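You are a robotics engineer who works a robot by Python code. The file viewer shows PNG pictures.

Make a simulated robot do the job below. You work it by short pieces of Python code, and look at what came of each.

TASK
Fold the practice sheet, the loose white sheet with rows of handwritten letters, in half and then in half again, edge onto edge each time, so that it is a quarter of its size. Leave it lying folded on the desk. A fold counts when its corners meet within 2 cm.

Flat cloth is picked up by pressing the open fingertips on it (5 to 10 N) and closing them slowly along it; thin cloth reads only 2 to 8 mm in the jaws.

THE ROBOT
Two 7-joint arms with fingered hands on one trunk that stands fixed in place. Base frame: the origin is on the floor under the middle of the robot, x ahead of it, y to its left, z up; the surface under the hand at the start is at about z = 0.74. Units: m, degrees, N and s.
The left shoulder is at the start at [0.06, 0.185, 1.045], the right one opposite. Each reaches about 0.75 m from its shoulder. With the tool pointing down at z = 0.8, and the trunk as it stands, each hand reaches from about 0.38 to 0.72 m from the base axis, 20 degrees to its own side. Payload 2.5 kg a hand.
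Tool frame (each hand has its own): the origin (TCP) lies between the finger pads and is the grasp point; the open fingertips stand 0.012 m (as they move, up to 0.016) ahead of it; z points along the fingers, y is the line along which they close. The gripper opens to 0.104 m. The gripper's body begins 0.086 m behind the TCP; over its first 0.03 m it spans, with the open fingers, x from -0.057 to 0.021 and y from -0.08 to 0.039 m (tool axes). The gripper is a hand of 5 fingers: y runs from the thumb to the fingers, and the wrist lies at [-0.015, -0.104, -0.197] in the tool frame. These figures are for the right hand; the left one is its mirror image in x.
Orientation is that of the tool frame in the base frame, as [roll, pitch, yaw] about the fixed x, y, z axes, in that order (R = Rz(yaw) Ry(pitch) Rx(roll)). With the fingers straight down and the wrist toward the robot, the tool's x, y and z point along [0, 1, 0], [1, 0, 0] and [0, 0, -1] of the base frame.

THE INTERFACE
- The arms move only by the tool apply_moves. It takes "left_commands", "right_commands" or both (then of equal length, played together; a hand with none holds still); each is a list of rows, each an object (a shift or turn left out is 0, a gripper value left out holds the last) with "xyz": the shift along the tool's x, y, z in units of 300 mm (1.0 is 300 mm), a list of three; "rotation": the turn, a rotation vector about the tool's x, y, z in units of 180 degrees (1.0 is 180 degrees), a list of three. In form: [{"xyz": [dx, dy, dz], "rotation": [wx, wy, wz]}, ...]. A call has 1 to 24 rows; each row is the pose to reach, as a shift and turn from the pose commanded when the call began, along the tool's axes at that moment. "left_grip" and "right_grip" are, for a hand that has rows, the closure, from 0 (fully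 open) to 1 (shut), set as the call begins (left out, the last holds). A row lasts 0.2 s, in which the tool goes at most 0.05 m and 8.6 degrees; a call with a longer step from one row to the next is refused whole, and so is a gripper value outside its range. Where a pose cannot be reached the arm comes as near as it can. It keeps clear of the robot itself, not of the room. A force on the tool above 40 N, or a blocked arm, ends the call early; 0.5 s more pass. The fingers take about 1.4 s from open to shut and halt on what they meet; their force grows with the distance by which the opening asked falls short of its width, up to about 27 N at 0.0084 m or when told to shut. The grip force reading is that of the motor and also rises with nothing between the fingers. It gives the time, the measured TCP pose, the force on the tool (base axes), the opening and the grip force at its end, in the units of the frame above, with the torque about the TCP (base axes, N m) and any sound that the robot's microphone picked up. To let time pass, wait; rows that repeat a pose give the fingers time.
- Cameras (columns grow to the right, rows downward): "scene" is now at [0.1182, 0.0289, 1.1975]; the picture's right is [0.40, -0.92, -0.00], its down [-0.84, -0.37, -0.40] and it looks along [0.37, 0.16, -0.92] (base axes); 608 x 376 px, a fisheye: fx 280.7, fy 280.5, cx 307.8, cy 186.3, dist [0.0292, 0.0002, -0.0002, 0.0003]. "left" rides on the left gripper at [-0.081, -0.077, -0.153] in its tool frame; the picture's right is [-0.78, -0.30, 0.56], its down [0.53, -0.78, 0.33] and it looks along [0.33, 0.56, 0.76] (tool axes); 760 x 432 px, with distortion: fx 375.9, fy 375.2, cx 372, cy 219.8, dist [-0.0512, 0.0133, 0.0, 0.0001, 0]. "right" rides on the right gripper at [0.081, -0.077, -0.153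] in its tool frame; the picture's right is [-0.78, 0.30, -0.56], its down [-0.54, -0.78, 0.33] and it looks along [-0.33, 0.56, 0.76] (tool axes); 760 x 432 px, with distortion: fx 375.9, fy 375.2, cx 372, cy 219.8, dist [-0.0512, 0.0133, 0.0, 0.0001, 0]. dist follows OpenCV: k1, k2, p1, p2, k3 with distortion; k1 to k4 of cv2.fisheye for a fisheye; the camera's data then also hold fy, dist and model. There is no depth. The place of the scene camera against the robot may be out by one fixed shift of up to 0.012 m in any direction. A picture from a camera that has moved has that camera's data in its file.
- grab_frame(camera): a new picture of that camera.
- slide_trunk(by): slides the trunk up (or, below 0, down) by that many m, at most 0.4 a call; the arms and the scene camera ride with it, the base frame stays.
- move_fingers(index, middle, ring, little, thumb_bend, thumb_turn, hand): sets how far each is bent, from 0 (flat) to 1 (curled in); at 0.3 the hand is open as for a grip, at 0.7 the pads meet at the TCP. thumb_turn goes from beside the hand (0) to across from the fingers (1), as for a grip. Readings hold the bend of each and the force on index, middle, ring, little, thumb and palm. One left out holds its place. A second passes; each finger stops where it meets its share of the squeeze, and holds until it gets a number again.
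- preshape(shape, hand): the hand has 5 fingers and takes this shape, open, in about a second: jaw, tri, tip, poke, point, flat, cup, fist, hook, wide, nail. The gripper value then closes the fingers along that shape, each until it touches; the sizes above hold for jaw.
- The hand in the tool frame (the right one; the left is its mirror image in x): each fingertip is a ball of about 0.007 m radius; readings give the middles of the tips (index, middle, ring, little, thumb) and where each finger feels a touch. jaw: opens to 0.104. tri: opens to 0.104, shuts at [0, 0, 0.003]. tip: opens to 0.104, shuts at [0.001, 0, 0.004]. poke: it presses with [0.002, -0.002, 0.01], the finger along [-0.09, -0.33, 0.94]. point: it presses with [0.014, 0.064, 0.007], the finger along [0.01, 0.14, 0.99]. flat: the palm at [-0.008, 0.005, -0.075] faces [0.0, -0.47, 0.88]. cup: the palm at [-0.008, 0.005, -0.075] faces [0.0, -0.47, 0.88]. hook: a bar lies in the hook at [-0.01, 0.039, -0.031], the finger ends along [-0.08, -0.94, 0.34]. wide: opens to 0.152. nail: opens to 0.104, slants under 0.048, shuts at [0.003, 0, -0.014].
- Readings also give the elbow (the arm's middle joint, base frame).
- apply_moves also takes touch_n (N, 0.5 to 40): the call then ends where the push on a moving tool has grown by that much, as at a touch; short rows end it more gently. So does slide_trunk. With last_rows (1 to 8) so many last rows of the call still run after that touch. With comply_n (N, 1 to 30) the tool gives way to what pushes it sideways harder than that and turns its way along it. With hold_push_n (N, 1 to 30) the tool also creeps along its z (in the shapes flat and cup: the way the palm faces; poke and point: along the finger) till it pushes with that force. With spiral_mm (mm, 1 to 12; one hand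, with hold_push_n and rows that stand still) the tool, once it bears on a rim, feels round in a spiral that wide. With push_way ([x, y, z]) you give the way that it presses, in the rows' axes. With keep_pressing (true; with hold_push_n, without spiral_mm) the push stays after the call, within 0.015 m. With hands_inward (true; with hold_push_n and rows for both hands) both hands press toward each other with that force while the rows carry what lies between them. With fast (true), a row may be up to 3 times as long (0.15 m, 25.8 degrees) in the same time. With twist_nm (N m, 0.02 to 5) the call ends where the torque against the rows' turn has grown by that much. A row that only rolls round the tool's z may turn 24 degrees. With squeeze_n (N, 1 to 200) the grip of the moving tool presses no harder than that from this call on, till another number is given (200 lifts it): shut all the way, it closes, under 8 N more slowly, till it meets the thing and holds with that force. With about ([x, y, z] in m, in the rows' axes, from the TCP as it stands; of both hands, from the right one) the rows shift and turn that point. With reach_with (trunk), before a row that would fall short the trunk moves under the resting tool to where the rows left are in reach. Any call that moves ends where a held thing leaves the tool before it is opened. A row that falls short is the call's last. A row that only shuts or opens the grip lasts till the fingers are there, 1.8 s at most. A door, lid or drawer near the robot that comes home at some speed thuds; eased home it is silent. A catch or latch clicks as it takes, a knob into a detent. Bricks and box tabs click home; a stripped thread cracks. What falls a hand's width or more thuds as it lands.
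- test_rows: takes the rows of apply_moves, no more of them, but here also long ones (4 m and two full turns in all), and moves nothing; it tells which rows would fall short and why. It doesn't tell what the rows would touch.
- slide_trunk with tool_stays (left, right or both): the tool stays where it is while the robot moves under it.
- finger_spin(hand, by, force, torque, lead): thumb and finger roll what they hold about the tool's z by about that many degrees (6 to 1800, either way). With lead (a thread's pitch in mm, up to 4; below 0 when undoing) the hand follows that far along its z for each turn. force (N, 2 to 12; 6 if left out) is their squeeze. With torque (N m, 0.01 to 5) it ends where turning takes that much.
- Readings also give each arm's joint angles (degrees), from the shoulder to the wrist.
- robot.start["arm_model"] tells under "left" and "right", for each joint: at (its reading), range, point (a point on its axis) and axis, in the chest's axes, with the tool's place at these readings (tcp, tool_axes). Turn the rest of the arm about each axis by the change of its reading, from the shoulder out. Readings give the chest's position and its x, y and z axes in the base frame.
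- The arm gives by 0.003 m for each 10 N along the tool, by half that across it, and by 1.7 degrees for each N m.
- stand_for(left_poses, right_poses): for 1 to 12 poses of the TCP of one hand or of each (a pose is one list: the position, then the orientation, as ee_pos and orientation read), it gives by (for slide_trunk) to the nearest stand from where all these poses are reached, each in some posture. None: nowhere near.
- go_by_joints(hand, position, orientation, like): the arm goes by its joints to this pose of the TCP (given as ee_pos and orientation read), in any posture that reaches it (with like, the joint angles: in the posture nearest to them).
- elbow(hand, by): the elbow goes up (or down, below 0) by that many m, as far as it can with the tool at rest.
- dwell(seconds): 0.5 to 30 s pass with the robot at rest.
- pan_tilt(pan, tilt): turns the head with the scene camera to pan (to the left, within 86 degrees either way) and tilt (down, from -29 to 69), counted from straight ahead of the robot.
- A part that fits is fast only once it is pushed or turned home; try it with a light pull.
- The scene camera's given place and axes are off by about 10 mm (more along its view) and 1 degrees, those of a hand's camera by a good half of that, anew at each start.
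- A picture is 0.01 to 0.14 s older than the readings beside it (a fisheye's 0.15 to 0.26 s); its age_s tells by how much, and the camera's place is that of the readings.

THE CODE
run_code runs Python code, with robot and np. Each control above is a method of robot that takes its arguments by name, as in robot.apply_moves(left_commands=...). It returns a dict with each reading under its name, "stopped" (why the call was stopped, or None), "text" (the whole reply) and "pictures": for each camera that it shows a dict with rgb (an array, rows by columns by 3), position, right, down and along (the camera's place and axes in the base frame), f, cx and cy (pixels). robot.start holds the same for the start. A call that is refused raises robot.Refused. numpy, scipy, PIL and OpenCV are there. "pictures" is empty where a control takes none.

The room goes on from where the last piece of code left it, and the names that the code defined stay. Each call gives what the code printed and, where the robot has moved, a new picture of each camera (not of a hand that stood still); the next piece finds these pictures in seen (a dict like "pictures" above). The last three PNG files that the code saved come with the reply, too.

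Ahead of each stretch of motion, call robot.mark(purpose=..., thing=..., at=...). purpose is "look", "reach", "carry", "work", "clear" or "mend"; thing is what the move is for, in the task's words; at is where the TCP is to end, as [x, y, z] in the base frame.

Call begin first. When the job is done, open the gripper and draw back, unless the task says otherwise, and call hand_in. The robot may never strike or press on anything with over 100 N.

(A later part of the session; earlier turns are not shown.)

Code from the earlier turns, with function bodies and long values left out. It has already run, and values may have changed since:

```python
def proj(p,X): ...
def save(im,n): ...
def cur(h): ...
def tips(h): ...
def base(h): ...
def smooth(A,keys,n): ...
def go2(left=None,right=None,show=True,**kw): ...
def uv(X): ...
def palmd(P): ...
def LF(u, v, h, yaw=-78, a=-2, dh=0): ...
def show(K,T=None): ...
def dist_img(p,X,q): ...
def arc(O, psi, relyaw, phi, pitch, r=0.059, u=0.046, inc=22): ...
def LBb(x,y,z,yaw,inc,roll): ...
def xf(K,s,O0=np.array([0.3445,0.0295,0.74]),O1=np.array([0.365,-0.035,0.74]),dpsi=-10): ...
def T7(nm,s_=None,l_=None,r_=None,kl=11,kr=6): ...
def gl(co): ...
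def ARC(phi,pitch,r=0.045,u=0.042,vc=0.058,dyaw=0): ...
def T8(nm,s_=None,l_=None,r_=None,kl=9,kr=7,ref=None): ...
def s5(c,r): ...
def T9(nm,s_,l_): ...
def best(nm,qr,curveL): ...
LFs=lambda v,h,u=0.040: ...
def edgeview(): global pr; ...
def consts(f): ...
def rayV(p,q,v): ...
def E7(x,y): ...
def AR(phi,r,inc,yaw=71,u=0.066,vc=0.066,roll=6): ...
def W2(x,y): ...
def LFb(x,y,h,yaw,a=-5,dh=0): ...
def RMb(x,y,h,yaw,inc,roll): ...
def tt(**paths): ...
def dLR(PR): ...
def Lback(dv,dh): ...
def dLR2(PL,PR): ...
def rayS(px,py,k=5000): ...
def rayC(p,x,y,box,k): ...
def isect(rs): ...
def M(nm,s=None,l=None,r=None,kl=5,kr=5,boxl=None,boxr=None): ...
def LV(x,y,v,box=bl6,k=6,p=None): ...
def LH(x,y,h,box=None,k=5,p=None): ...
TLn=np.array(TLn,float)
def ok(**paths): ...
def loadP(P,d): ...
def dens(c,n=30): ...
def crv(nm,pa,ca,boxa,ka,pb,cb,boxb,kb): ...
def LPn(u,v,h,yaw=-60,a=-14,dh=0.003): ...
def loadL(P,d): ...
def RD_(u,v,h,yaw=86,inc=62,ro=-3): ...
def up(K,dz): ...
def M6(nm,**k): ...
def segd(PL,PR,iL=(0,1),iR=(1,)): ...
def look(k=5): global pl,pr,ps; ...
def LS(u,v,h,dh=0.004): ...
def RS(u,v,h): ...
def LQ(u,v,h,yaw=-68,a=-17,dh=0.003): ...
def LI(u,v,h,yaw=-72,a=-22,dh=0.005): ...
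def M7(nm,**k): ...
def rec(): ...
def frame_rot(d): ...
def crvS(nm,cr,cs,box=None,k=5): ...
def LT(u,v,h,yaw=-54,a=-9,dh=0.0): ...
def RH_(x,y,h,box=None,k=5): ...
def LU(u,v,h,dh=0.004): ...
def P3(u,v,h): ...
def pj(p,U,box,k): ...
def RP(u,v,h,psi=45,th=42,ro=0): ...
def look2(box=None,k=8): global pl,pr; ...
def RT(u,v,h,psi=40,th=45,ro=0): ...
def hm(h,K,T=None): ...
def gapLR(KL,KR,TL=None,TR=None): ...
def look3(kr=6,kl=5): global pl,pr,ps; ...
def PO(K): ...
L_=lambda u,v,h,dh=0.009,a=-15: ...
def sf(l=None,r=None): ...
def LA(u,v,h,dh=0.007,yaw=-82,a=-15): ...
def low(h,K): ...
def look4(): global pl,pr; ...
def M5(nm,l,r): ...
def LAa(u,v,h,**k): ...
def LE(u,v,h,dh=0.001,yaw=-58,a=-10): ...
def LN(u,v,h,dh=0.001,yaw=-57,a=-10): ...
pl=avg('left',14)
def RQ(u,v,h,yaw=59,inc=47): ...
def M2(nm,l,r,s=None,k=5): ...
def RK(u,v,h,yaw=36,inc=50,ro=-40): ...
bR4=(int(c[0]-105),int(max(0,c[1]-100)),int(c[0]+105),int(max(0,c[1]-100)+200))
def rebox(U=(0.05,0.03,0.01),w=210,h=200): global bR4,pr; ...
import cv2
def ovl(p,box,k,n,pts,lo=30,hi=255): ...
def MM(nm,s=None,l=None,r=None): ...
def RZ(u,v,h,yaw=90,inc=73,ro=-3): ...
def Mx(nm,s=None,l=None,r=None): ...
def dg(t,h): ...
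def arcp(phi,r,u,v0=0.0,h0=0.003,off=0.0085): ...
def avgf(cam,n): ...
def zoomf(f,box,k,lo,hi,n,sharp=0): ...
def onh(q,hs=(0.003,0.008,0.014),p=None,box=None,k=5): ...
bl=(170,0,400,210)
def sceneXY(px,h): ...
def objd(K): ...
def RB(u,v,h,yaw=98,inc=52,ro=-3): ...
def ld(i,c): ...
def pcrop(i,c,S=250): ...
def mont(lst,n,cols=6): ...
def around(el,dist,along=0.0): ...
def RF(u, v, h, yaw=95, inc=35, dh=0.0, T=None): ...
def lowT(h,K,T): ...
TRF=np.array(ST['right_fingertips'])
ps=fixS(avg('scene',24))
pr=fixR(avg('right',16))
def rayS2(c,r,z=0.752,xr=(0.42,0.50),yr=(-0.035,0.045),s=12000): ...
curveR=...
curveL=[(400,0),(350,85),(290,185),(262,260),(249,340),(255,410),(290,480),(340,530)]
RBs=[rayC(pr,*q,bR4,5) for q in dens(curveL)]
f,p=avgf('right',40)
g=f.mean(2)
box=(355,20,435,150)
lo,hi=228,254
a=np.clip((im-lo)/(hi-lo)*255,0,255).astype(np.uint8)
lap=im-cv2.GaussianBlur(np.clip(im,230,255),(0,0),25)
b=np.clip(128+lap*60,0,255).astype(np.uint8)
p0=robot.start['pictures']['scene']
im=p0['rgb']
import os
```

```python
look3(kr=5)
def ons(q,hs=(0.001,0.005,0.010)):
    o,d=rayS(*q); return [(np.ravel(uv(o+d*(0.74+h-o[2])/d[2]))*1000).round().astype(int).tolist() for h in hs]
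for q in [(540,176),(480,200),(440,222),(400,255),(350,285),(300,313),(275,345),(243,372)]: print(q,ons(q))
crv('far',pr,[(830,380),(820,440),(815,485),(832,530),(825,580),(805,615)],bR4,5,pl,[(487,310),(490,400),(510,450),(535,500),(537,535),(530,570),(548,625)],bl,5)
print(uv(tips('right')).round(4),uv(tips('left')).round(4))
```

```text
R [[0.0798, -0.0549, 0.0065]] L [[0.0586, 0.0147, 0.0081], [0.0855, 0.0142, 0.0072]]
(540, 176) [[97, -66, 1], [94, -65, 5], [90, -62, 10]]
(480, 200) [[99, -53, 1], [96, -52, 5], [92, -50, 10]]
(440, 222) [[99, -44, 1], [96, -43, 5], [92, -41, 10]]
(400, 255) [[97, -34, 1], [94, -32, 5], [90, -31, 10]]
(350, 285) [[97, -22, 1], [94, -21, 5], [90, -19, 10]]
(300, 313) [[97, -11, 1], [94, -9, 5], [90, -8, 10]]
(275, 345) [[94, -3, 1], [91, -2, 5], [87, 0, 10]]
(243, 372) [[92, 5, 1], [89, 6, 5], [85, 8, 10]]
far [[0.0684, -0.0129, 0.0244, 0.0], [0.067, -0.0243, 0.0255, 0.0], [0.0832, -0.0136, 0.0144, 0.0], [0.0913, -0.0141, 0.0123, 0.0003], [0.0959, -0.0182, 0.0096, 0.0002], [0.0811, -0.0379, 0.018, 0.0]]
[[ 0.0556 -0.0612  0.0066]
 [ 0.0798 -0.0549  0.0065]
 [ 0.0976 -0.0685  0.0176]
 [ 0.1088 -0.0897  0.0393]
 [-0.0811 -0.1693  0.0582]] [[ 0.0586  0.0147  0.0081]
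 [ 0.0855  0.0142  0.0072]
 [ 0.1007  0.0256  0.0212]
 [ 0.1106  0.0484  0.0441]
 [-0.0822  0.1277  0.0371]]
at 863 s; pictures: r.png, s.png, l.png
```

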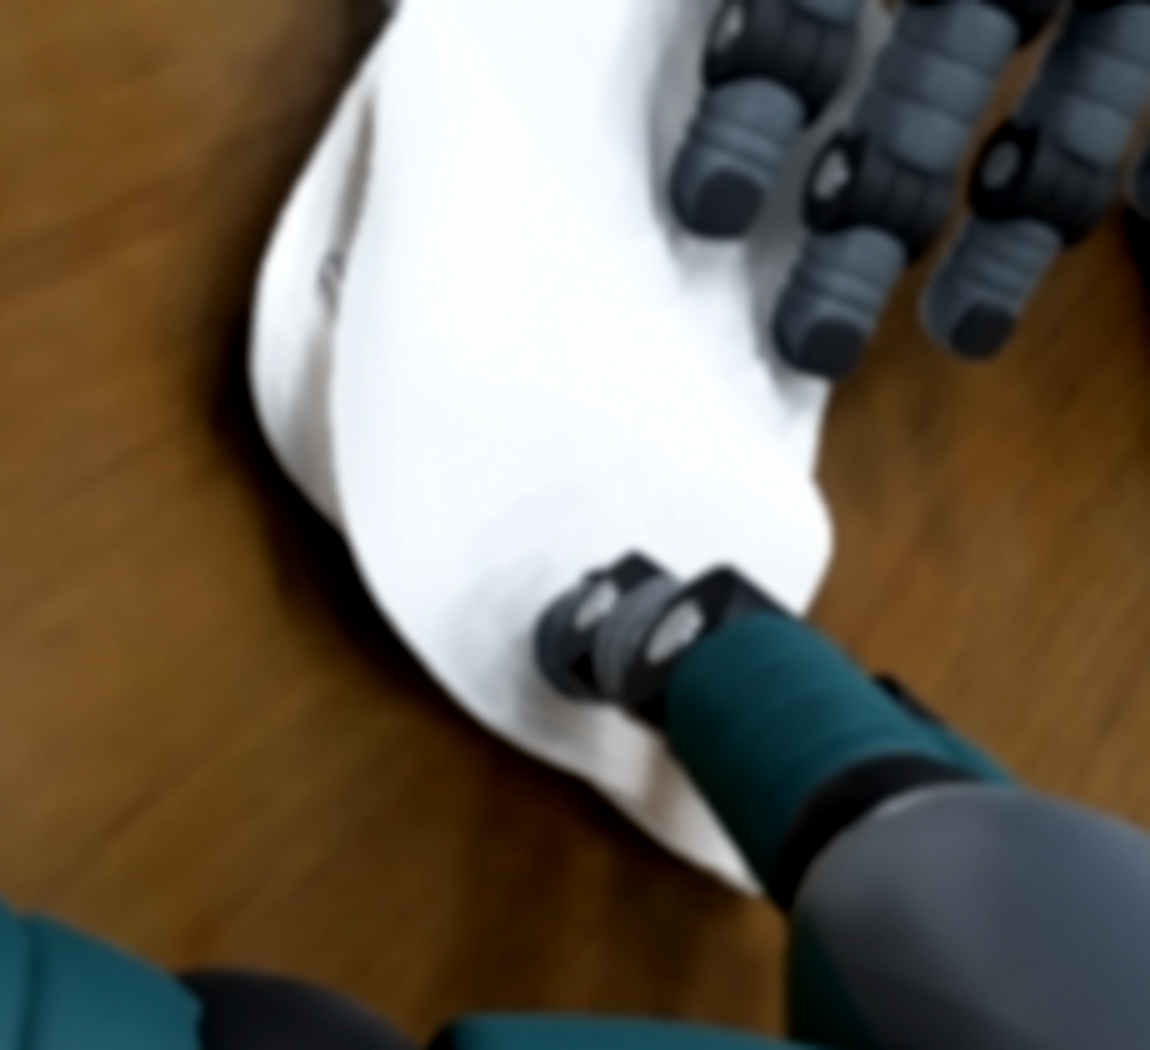

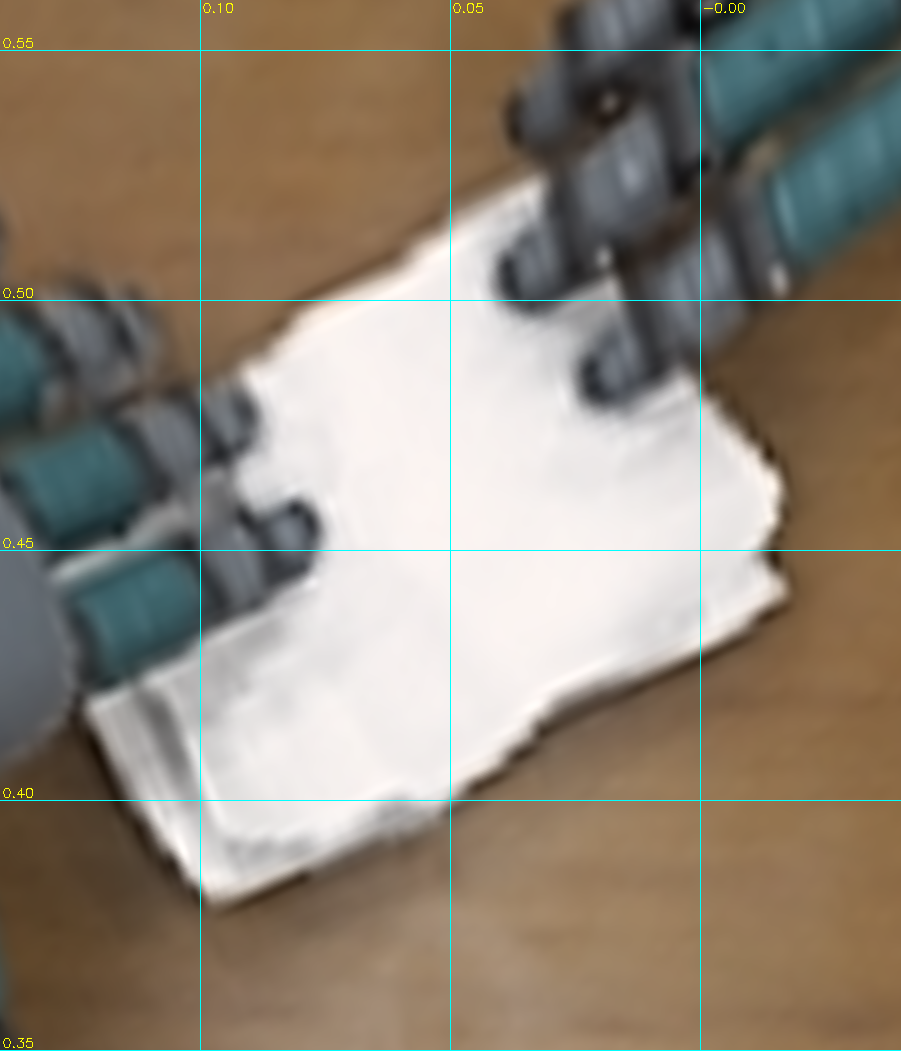

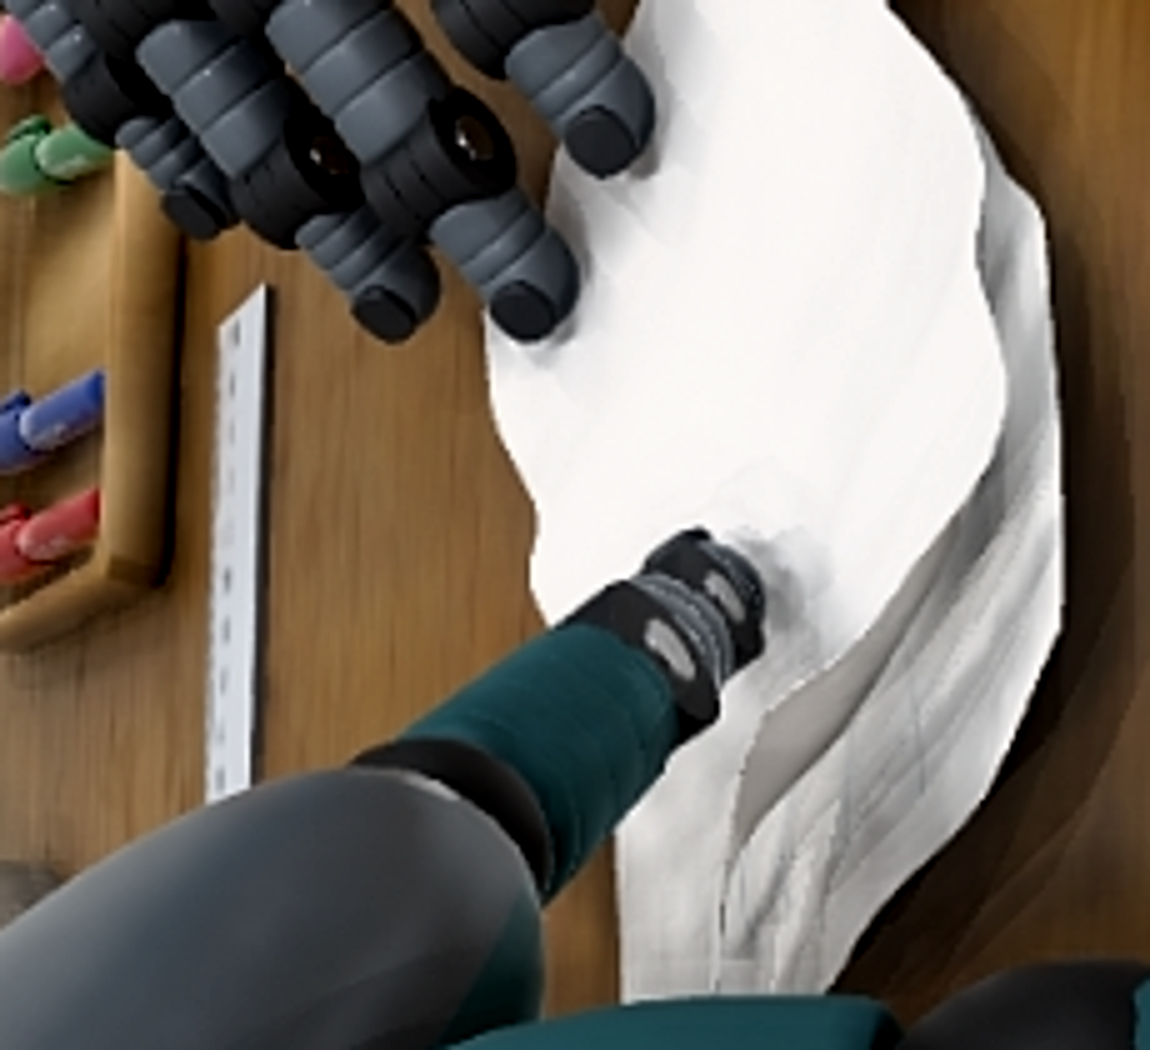

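```python
Kc=cur('right')
def camat(K,p=None,K0=None):
    p=p or pr;K0=K0 or Kc
    T=K[1]@K0[1].T; q=dict(p)
    q['position']=K[0]+T@(np.array(p['position'])-K0[0])
    for k in('right','down','along'): q[k]=T@np.array(p[k])
    return q
for K in [RF(0.088,-0.02,0.03,93,35),RF(0.088,-0.01,0.04,93,30),RF(0.084,-0.003,0.006,95,36),RF(0.088,-0.02,0.05,100,25),RF(0.088,-0.0,0.06,105,22)]:
    q=camat(K); print(uv(q['position']).round(3).tolist(),[proj(q,np.array([P3(*U)]))[0].round().tolist() for U in[(0.008,-0.07,0.015),(0.008,-0.06,0.04)]],lowT('right',K,TRF),tt(right=[K])[:30])
```

```text
[[-0.082, -0.162, 0.134]] [[327.0, 173.0], [367.0, 133.0]] 0.059 every row is in reach
[[-0.086, -0.157, 0.131]] [[322.0, 206.0], [359.0, 164.0]] 0.061 every row is in reach
[[-0.08, -0.15, 0.113]] [[362.0, 183.0], [412.0, 140.0]] 0.036 every row is in reach
[[-0.069, -0.191, 0.127]] [[307.0, 182.0], [341.0, 138.0]] 0.062 every row is in reach
[[-0.055, -0.186, 0.129]] [[288.0, 212.0], [323.0, 166.0]] 0.066 every row is in reach
at 863 s; pictures: scene
```

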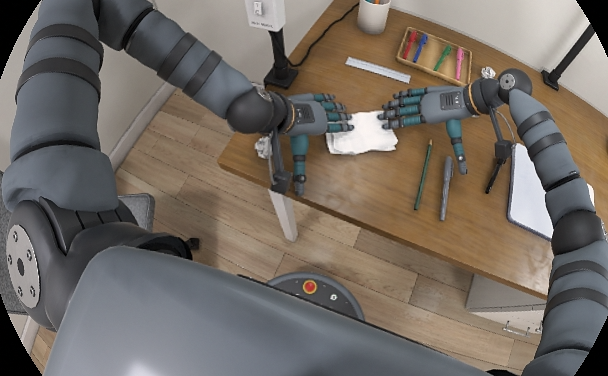

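```python
PLq=loadL(LF(0.059,0.035,0.0055,-49,-8,0.0003),0.002)
lp=smooth(base('left'),[LF(0.059,0.018,0.013,-49,-8,0.0003),LF(0.059,0.032,0.014,-49,-8,0.0003),LF(0.059,0.034,0.008,-49,-8,0.0003)],6)+[LF(0.059,0.035,0.0055,-49,-8,0.0003),PLq]
print(np.min([palmd(K) for K in lp],0))
ok(left=lp)
robot.mark(purpose='work',thing='practice sheet: hold the R half, clear of the hinge',at=list(PLq[0]))
go2(left=lp)
Kh=RF(0.085,-0.036,0.042,93,37)
rp=smooth(base('right'),[RF(0.081,-0.054,0.02,93,42),Kh],7)
ok(right=rp)
robot.mark(purpose='reach',thing='hinge of the practice sheet',at=list(Kh[0]))
go2(right=rp)
rebox((0.04,-0.035,0.02),w=230,h=210)
look3(kr=5)
```

```text
[0.05  0.037]
stopped: None t 864.6 chest [0.0033, 0.0004, 1.0541]
left [0.3903, 0.1883, 0.7369] [-173.1, -23.1, 41.2] F [0.6, -0.1, 1.6] w 0.1685 g 0.0 ff [0.0, 0.1, 0.1, 0.0, 0.1, 0.0] q [-65.1, 132.8, 26.6, 131.3, 17.6, -44.0, 66.3]
stopped: None t 866.5 chest [0.0034, 0.0004, 1.054]
right [0.5185, -0.0529, 0.7591] [179.6, 12.7, -167.6] F [0.1, -0.1, 1.1] w 0.1667 g 0.0 ff [0.1, 0.0, 0.1, 0.1, 0.0, 0.1] q [63.5, 26.3, -62.5, 66.4, -85.2, 70.3, 102.0]
(260, 17, 490, 227)
R [[0.0839, -0.035, 0.0422]] L [[0.0573, 0.0345, 0.0076], [0.0832, 0.0343, 0.0066]]
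at 867 s; pictures: scene, right, left, r.png, s.png, l.png
```

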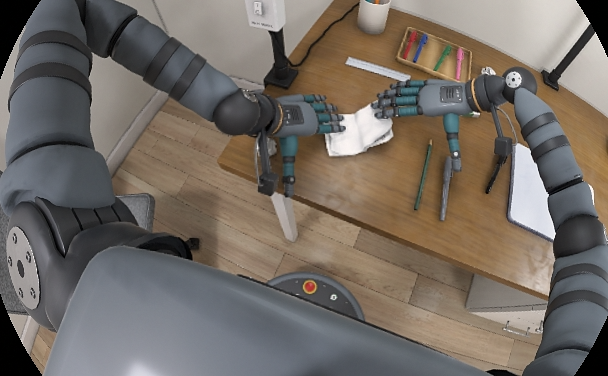

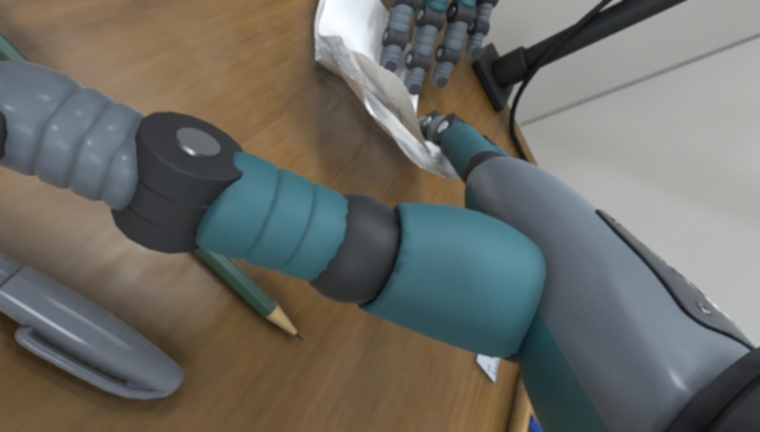

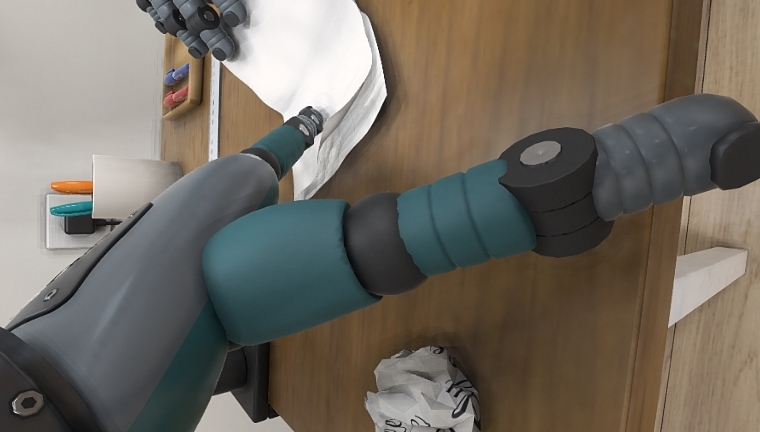

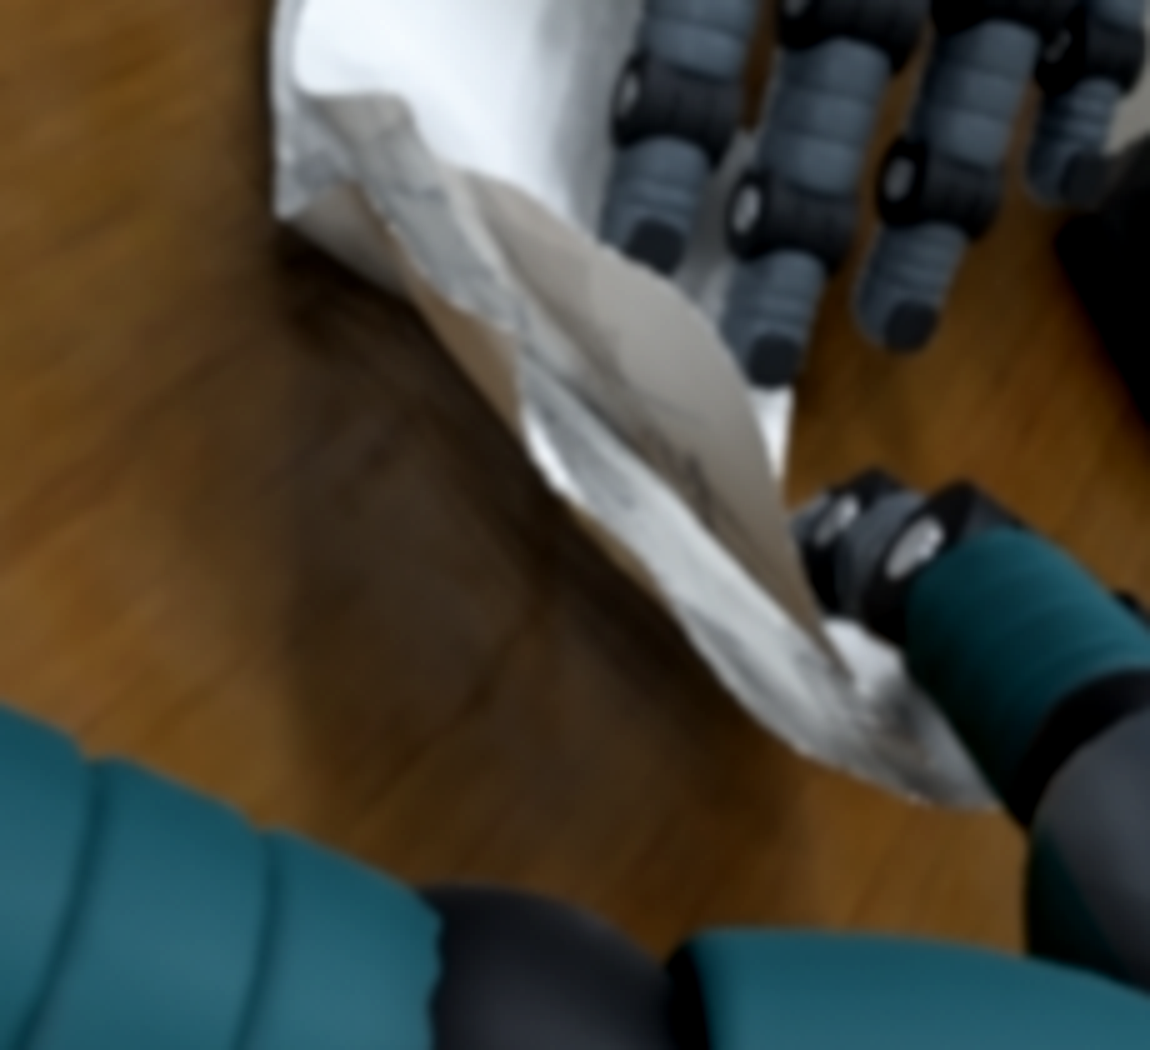

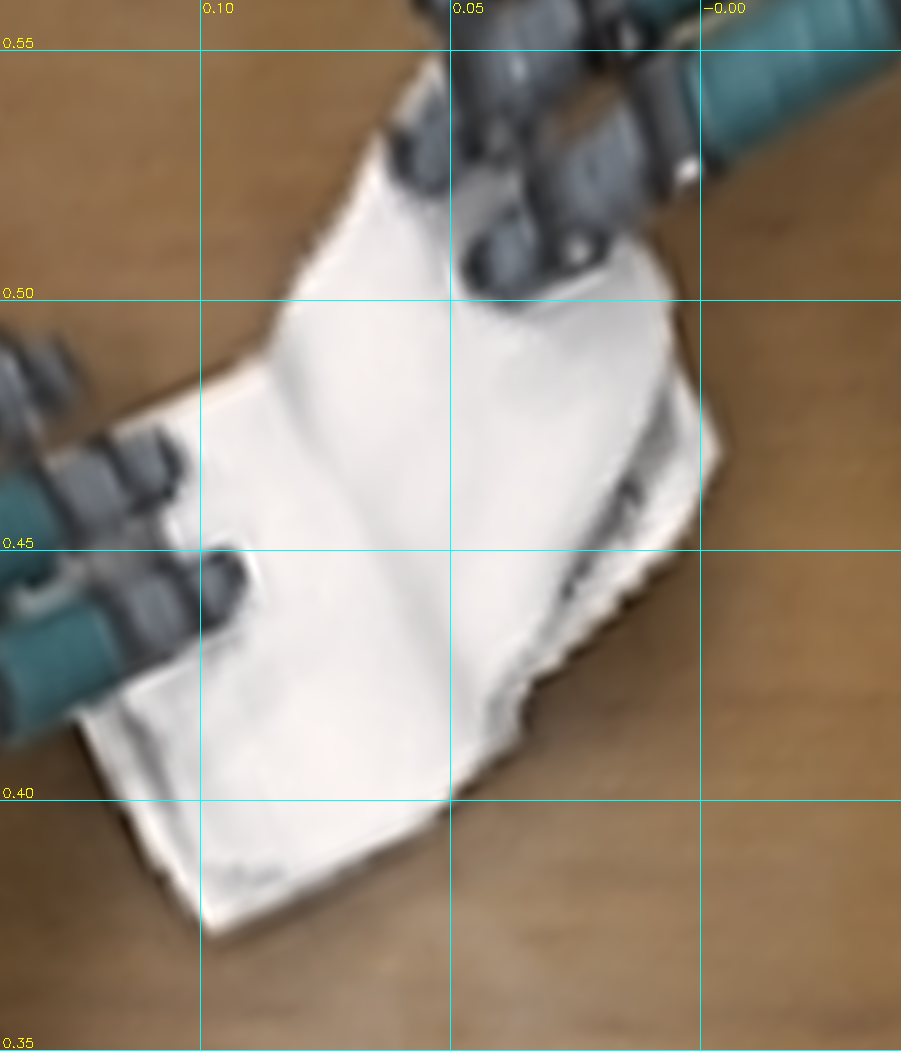

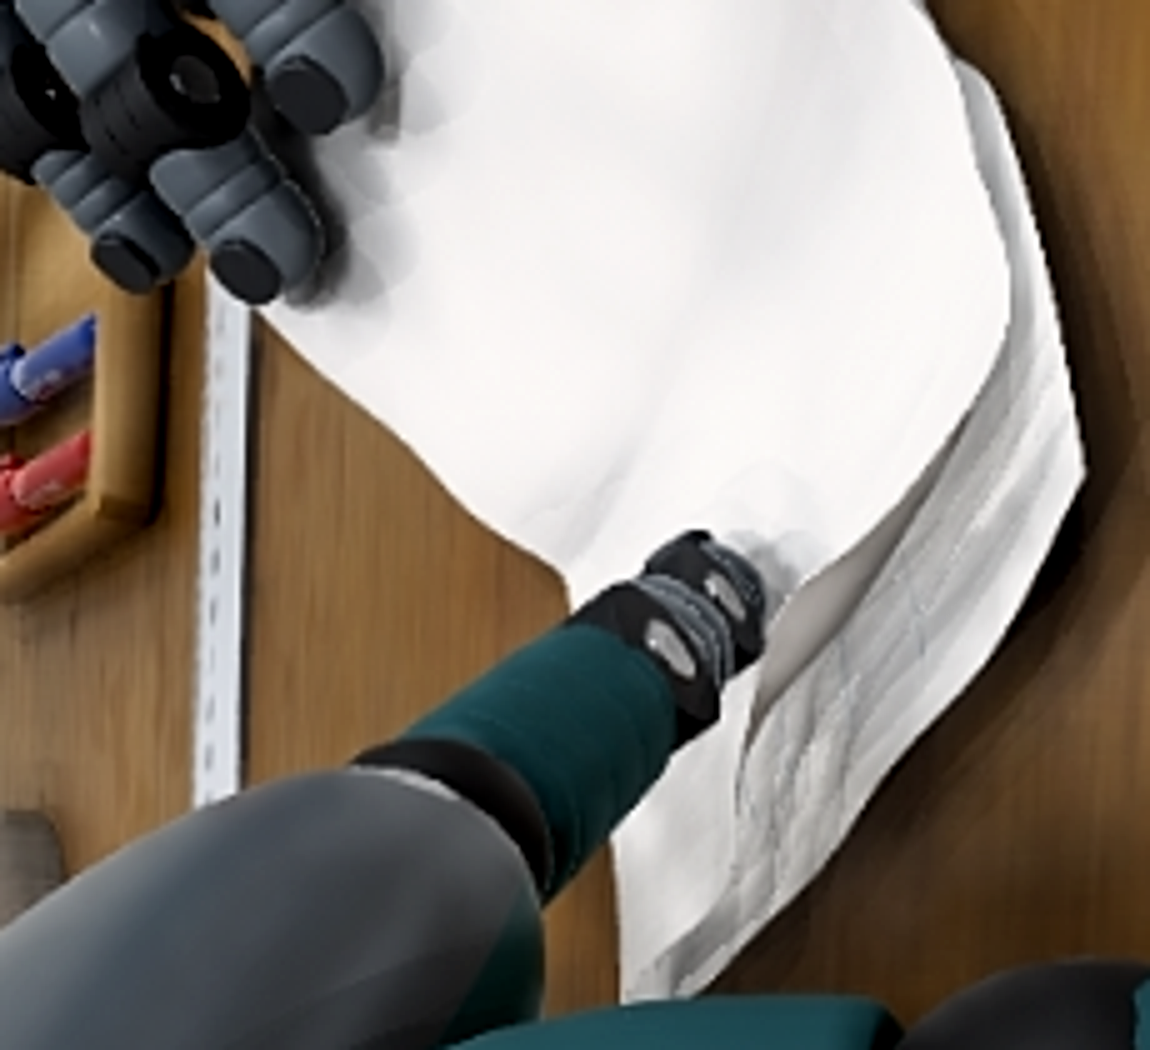

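```python
f,p=avgf('right',40)
g=f.mean(2)
box=(345,45,430,150)
im=cv2.resize(g[box[1]:box[3],box[0]:box[2]],None,fx=9,fy=9,interpolation=cv2.INTER_CUBIC)
a=np.clip((im-120)/(200-120)*255,0,255).astype(np.uint8)
lap=cv2.GaussianBlur(im,(0,0),4)-cv2.GaussianBlur(im,(0,0),20)
b=np.clip(128+lap*25,0,255).astype(np.uint8)
save(np.dstack([np.c_[a,b]]*3),'r2.png')
```

```text
at 867 s; pictures: r2.png
```

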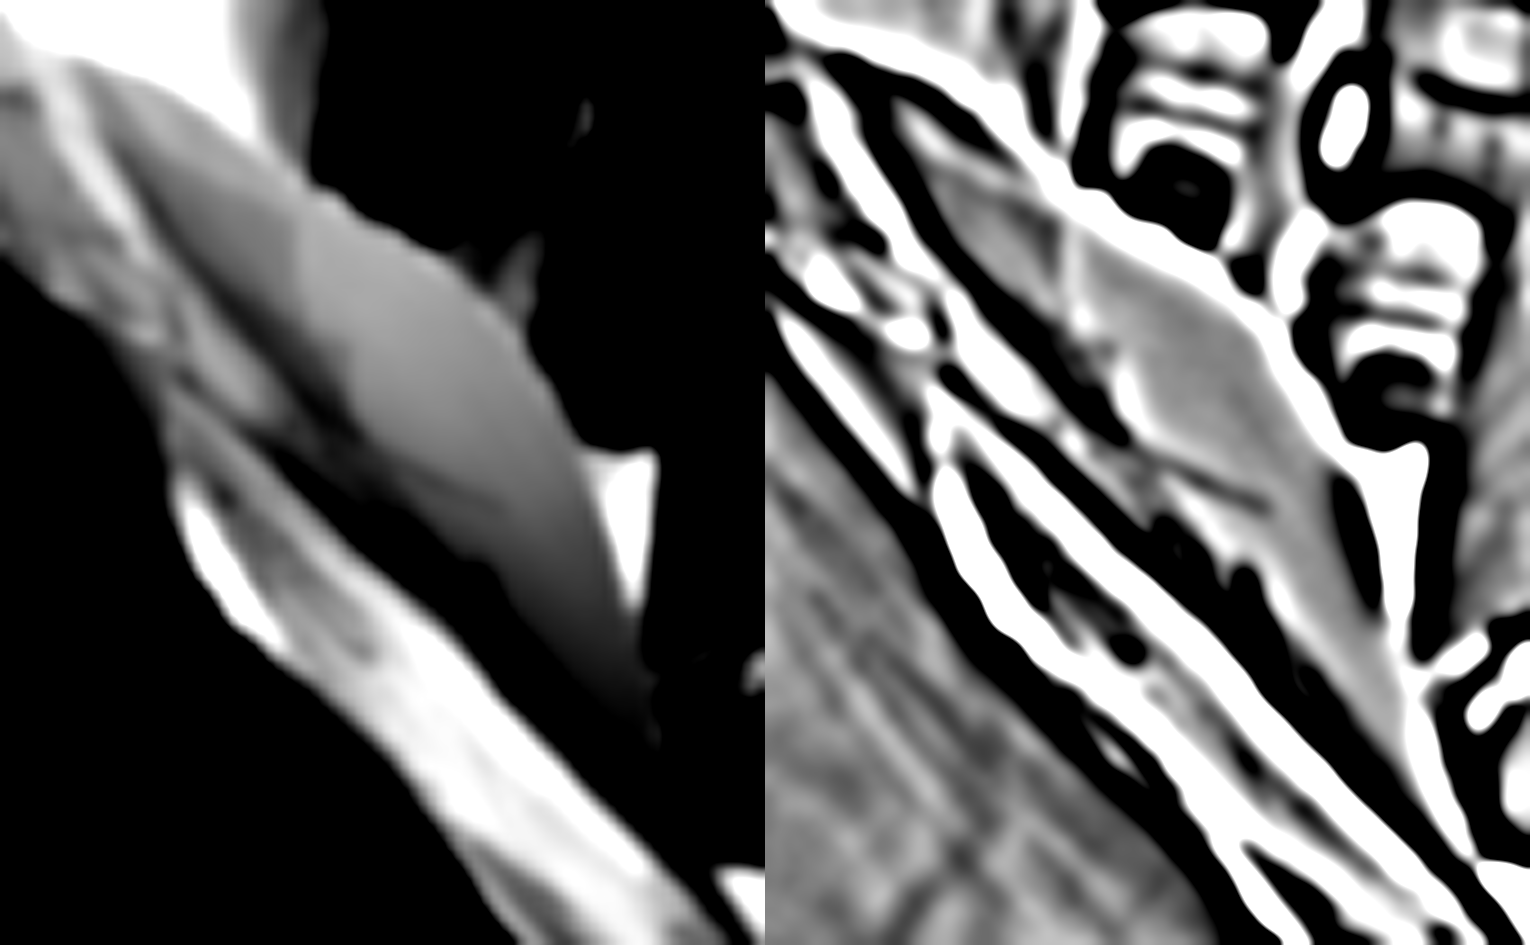

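```python
Mx('LL',s=(722,450),r=(520,340)); Mx('LL',s=(722,450),r=(515,385)); Mx('LL',s=(722,450),r=(505,315))
crvS('ULedge',[(470,175),(540,205),(605,245),(660,275),(700,310),(740,375),(775,470),(800,560)],[(500,700),(560,570),(610,480),(655,390),(672,330),(668,295),(655,260),(630,225),(590,190)],bR4,5)
Mx('O',s=(272,355),l=(567,575),r=(783,480))
Mx('hinge near',s=(520,735),l=(975,68),r=(280,215))
for q in [(215,935),(80,712),(272,355),(110,420)]: print(q,ons(q,(0.001,0.008,0.016,0.022)))
```

```text
LL [0.0026, -0.0509, 0.0483] [0.0011, 0.0011]
LL [0.0051, -0.0525, 0.045] [0.0014, 0.0014]
LL [0.0009, -0.0501, 0.0493] [0.0001, 0.0001]
ULedge [[0.0048, -0.0193, 0.0362, 0.0], [0.0067, -0.0287, 0.0457, 0.0], [0.0093, -0.0368, 0.0529, 0.0], [0.0116, -0.0425, 0.0584, 0.0], [0.0146, -0.0462, 0.0611, 0.0], [0.0207, -0.0496, 0.0611, 0.0], [0.0308, -0.0525, 0.0578, 0.0], [0.0419, -0.0541, 0.0526, 0.0]]
O [0.0852, 0.0049, 0.011] [0.0035, 0.0042, 0.0037]
hinge near [0.0032, -0.0034, -0.0015] [0.0048, 0.0044, 0.0035]
(215, 935) [[-4, 66, 1], [-8, 67, 8], [-12, 68, 16], [-16, 69, 22]]
(80, 712) [[49, 68, 1], [44, 69, 8], [39, 70, 16], [35, 70, 22]]
(272, 355) [[92, -1, 1], [87, 1, 8], [81, 3, 16], [76, 5, 22]]
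(110, 420) [[97, 33, 1], [92, 35, 8], [85, 37, 16], [81, 38, 22]]
at 867 s; pictures: none, as the robot has not moved
```

```python
def RFd(u,v,h,dh=0.005): return RF(u,v,h,93,42,dh)
rp=smooth(base('right'),[RF(0.088,-0.050,0.028,93,39,0.001),RFd(0.094,-0.058,0.016,0.003)],6)+[RFd(0.0945,-0.0585,0.012,0.004),RFd(0.0935,-0.0585,0.0085),RFd(0.092,-0.0585,0.006),RFd(0.0915,-0.0585,0.0046),RFd(0.0915,-0.0585,0.0046)]
show(rp[-1],TRF)
ok(right=rp)
robot.mark(purpose='work',thing='practice sheet: crease the first fold again',at=list(rp[-1][0]))
go2(right=rp)
rebox((0.05,-0.02,0.0),w=230,h=210)
look3(kr=5)
```

```text
[[0.0668, -0.058, 0.0096], [0.0915, -0.0585, 0.0046], [0.1069, -0.076, 0.0097], [0.1166, -0.1023, 0.0258], [-0.0794, -0.1402, 0.0796]]
stopped: None t 868.9 chest [0.0034, 0.0004, 1.054]
right [0.5184, -0.0713, 0.7317] [-176.7, 1.9, -175.9] F [0.9, -0.9, 1.8] w 0.1667 g 0.1 ff [0.1, 0.1, 0.1, 0.0, 0.0, 0.0] q [65.1, 22.2, -65.3, 55.4, -86.1, 73.7, 108.8]
(272, 0, 502, 210)
R [[0.0935, -0.0582, 0.0074]] L [[0.0575, 0.0345, 0.0074], [0.0834, 0.0343, 0.0065]]
at 869 s; pictures: scene, right, r.png, s.png, l.png
```

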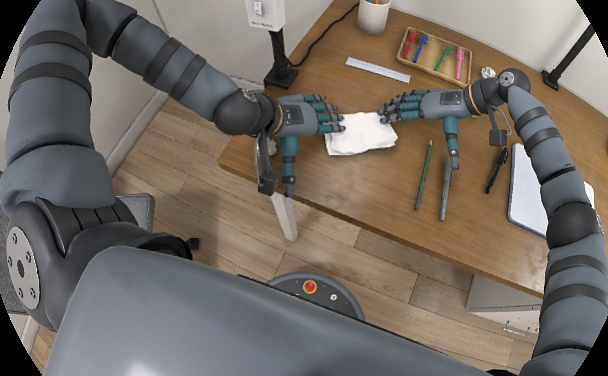

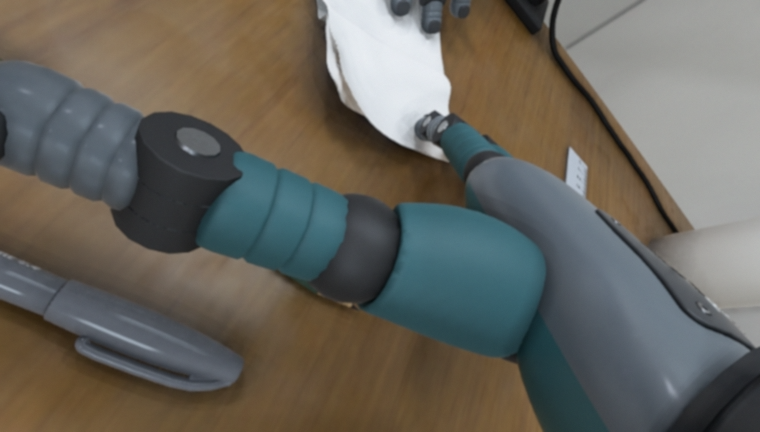

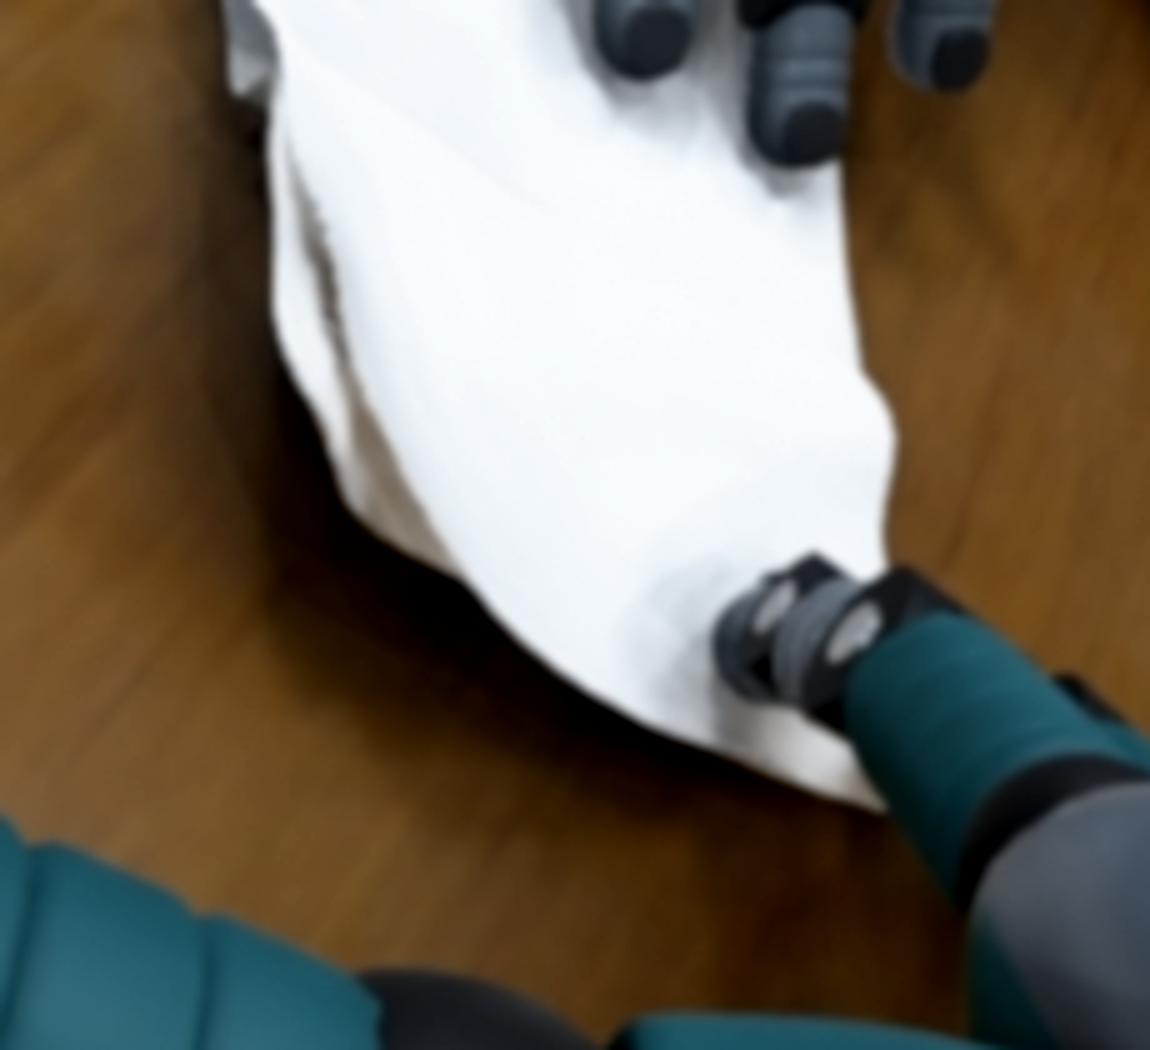

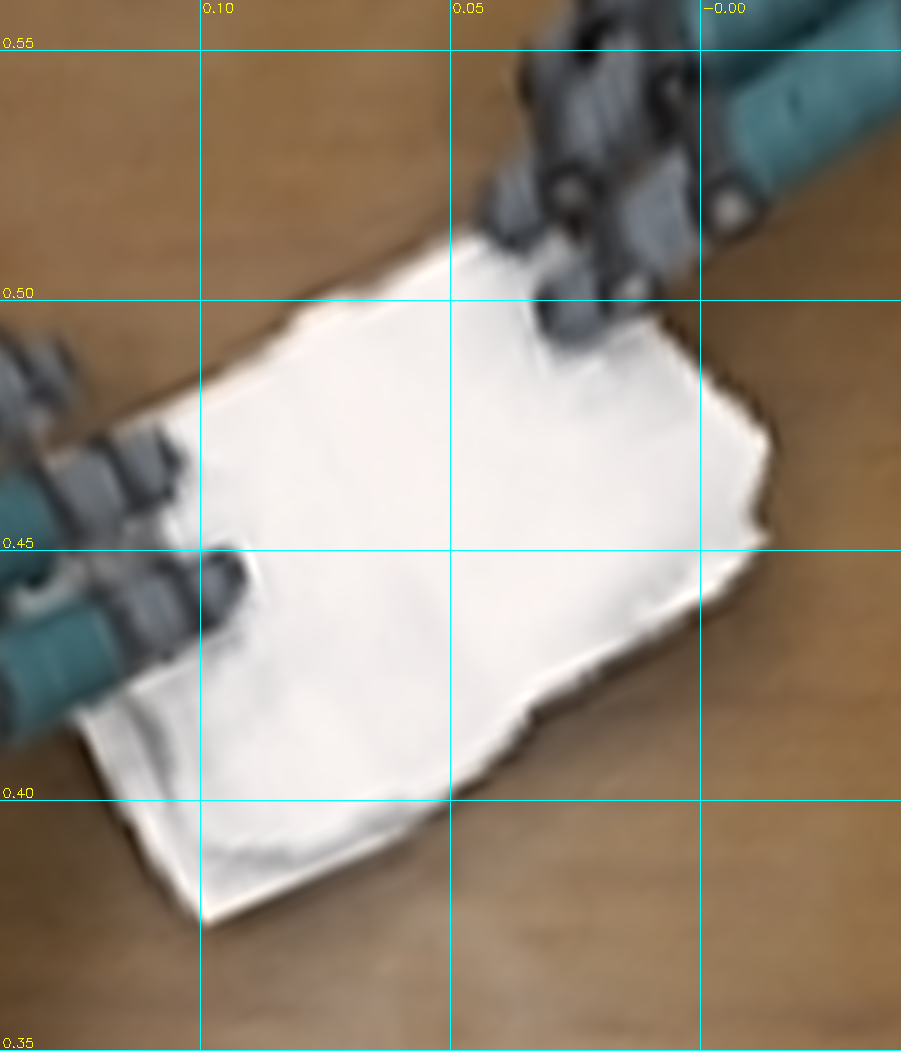

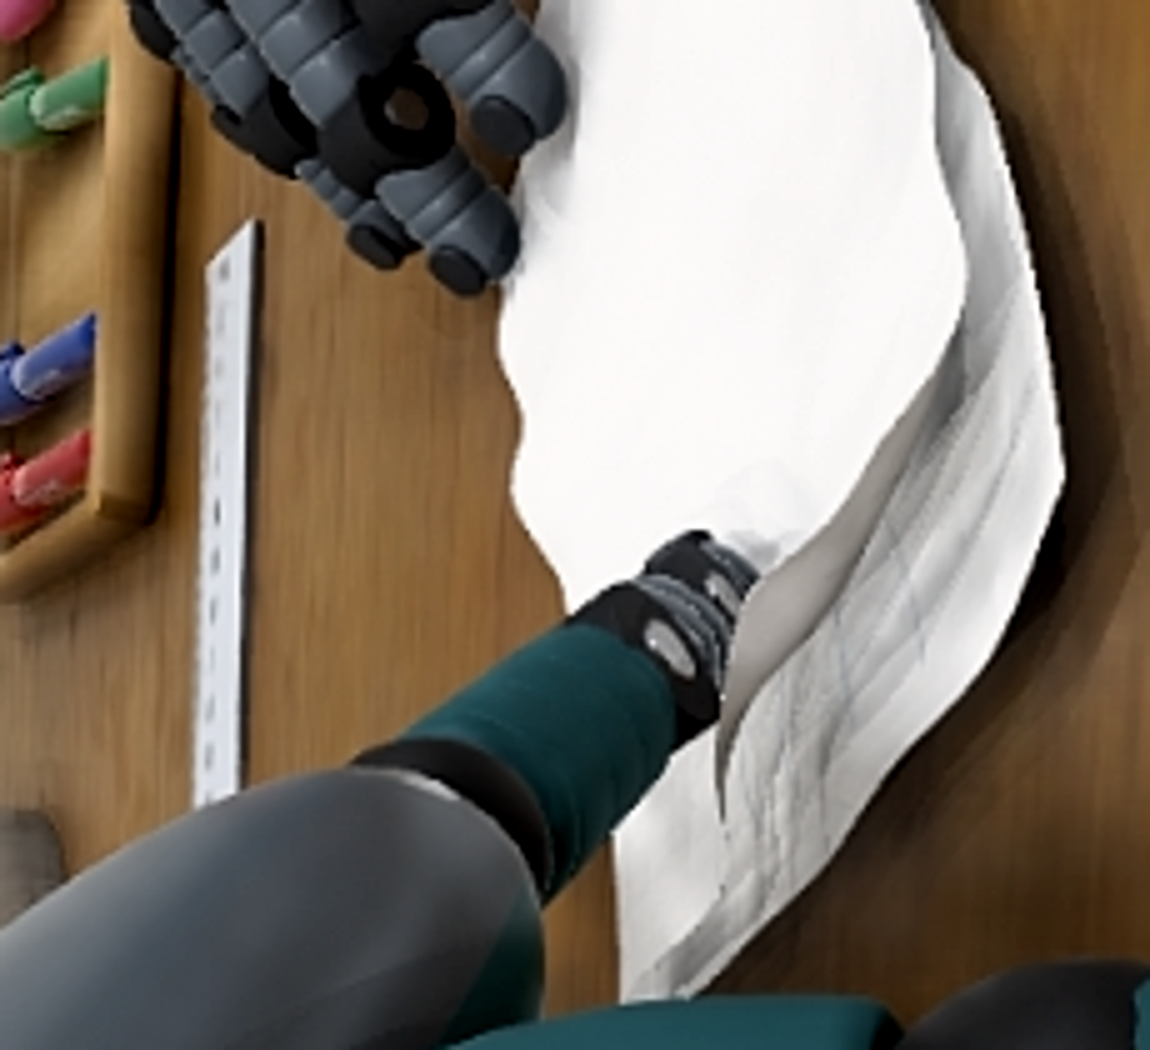

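```python
print(uv(tips('right')).round(4).tolist())
def dab(v,u=0.092,h=0.0042,dh=0.003):
    return [RFd(u+0.003,v-0.004,0.015,dh),RFd(u+0.003,v,0.012,dh),RFd(u+0.001,v,0.0075,dh),RFd(u,v,h,dh),RFd(u,v,h,dh)]
rp=[RFd(0.092,-0.057,0.012,0.004)]+dab(-0.046)+[RFd(0.092,-0.045,0.012,0.003)]+dab(-0.034)+[RFd(0.092,-0.033,0.012,0.003)]+dab(-0.022)+[RFd(0.092,-0.021,0.012,0.003)]+dab(-0.011)
print(len(rp)); show(rp[-1],TRF); print(lowT('right',rp[-1],TRF),gapLR(cur('left'),rp[-1],TLn,TRF))
ok(right=rp)
go2(right=rp)
print(uv(tips('right')).round(4).tolist())
rebox((0.04,-0.02,0.0),w=230,h=210)
look3(kr=5)
```

```text
[[0.069, -0.0587, 0.0102], [0.0935, -0.0582, 0.0074], [0.109, -0.0769, 0.0105], [0.1184, -0.1033, 0.0266], [-0.0781, -0.1402, 0.079]]
24
[[0.067, -0.0123, 0.0072], [0.092, -0.011, 0.0042], [0.1083, -0.027, 0.0112], [0.1187, -0.0518, 0.0292], [-0.0775, -0.1038, 0.0689]]
0.044 (np.float64(0.0292), [0.084, 0.035, 0.006], [0.092, -0.011, 0.004])
stopped: None t 874.0 chest [0.0033, 0.0006, 1.0541]
right [0.5041, -0.0299, 0.7308] [-176.3, 7.0, -171.3] F [1.3, -0.6, 1.8] w 0.1667 g 0.1 ff [0.0, 0.0, 0.1, 0.1, 0.1, 0.0] q [63.6, 21.6, -67.3, 65.0, -90.0, 68.8, 112.5]
[[0.0679, -0.0128, 0.0075], [0.093, -0.01, 0.0062], [0.1091, -0.0277, 0.0117], [0.1192, -0.0526, 0.0297], [-0.0774, -0.1033, 0.0683]]
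(263, 24, 493, 234)
R [[0.093, -0.01, 0.0062]] L [[0.0573, 0.0346, 0.0076], [0.0831, 0.0344, 0.0066]]
at 874 s; pictures: scene, right, r.png, s.png, l.png
```

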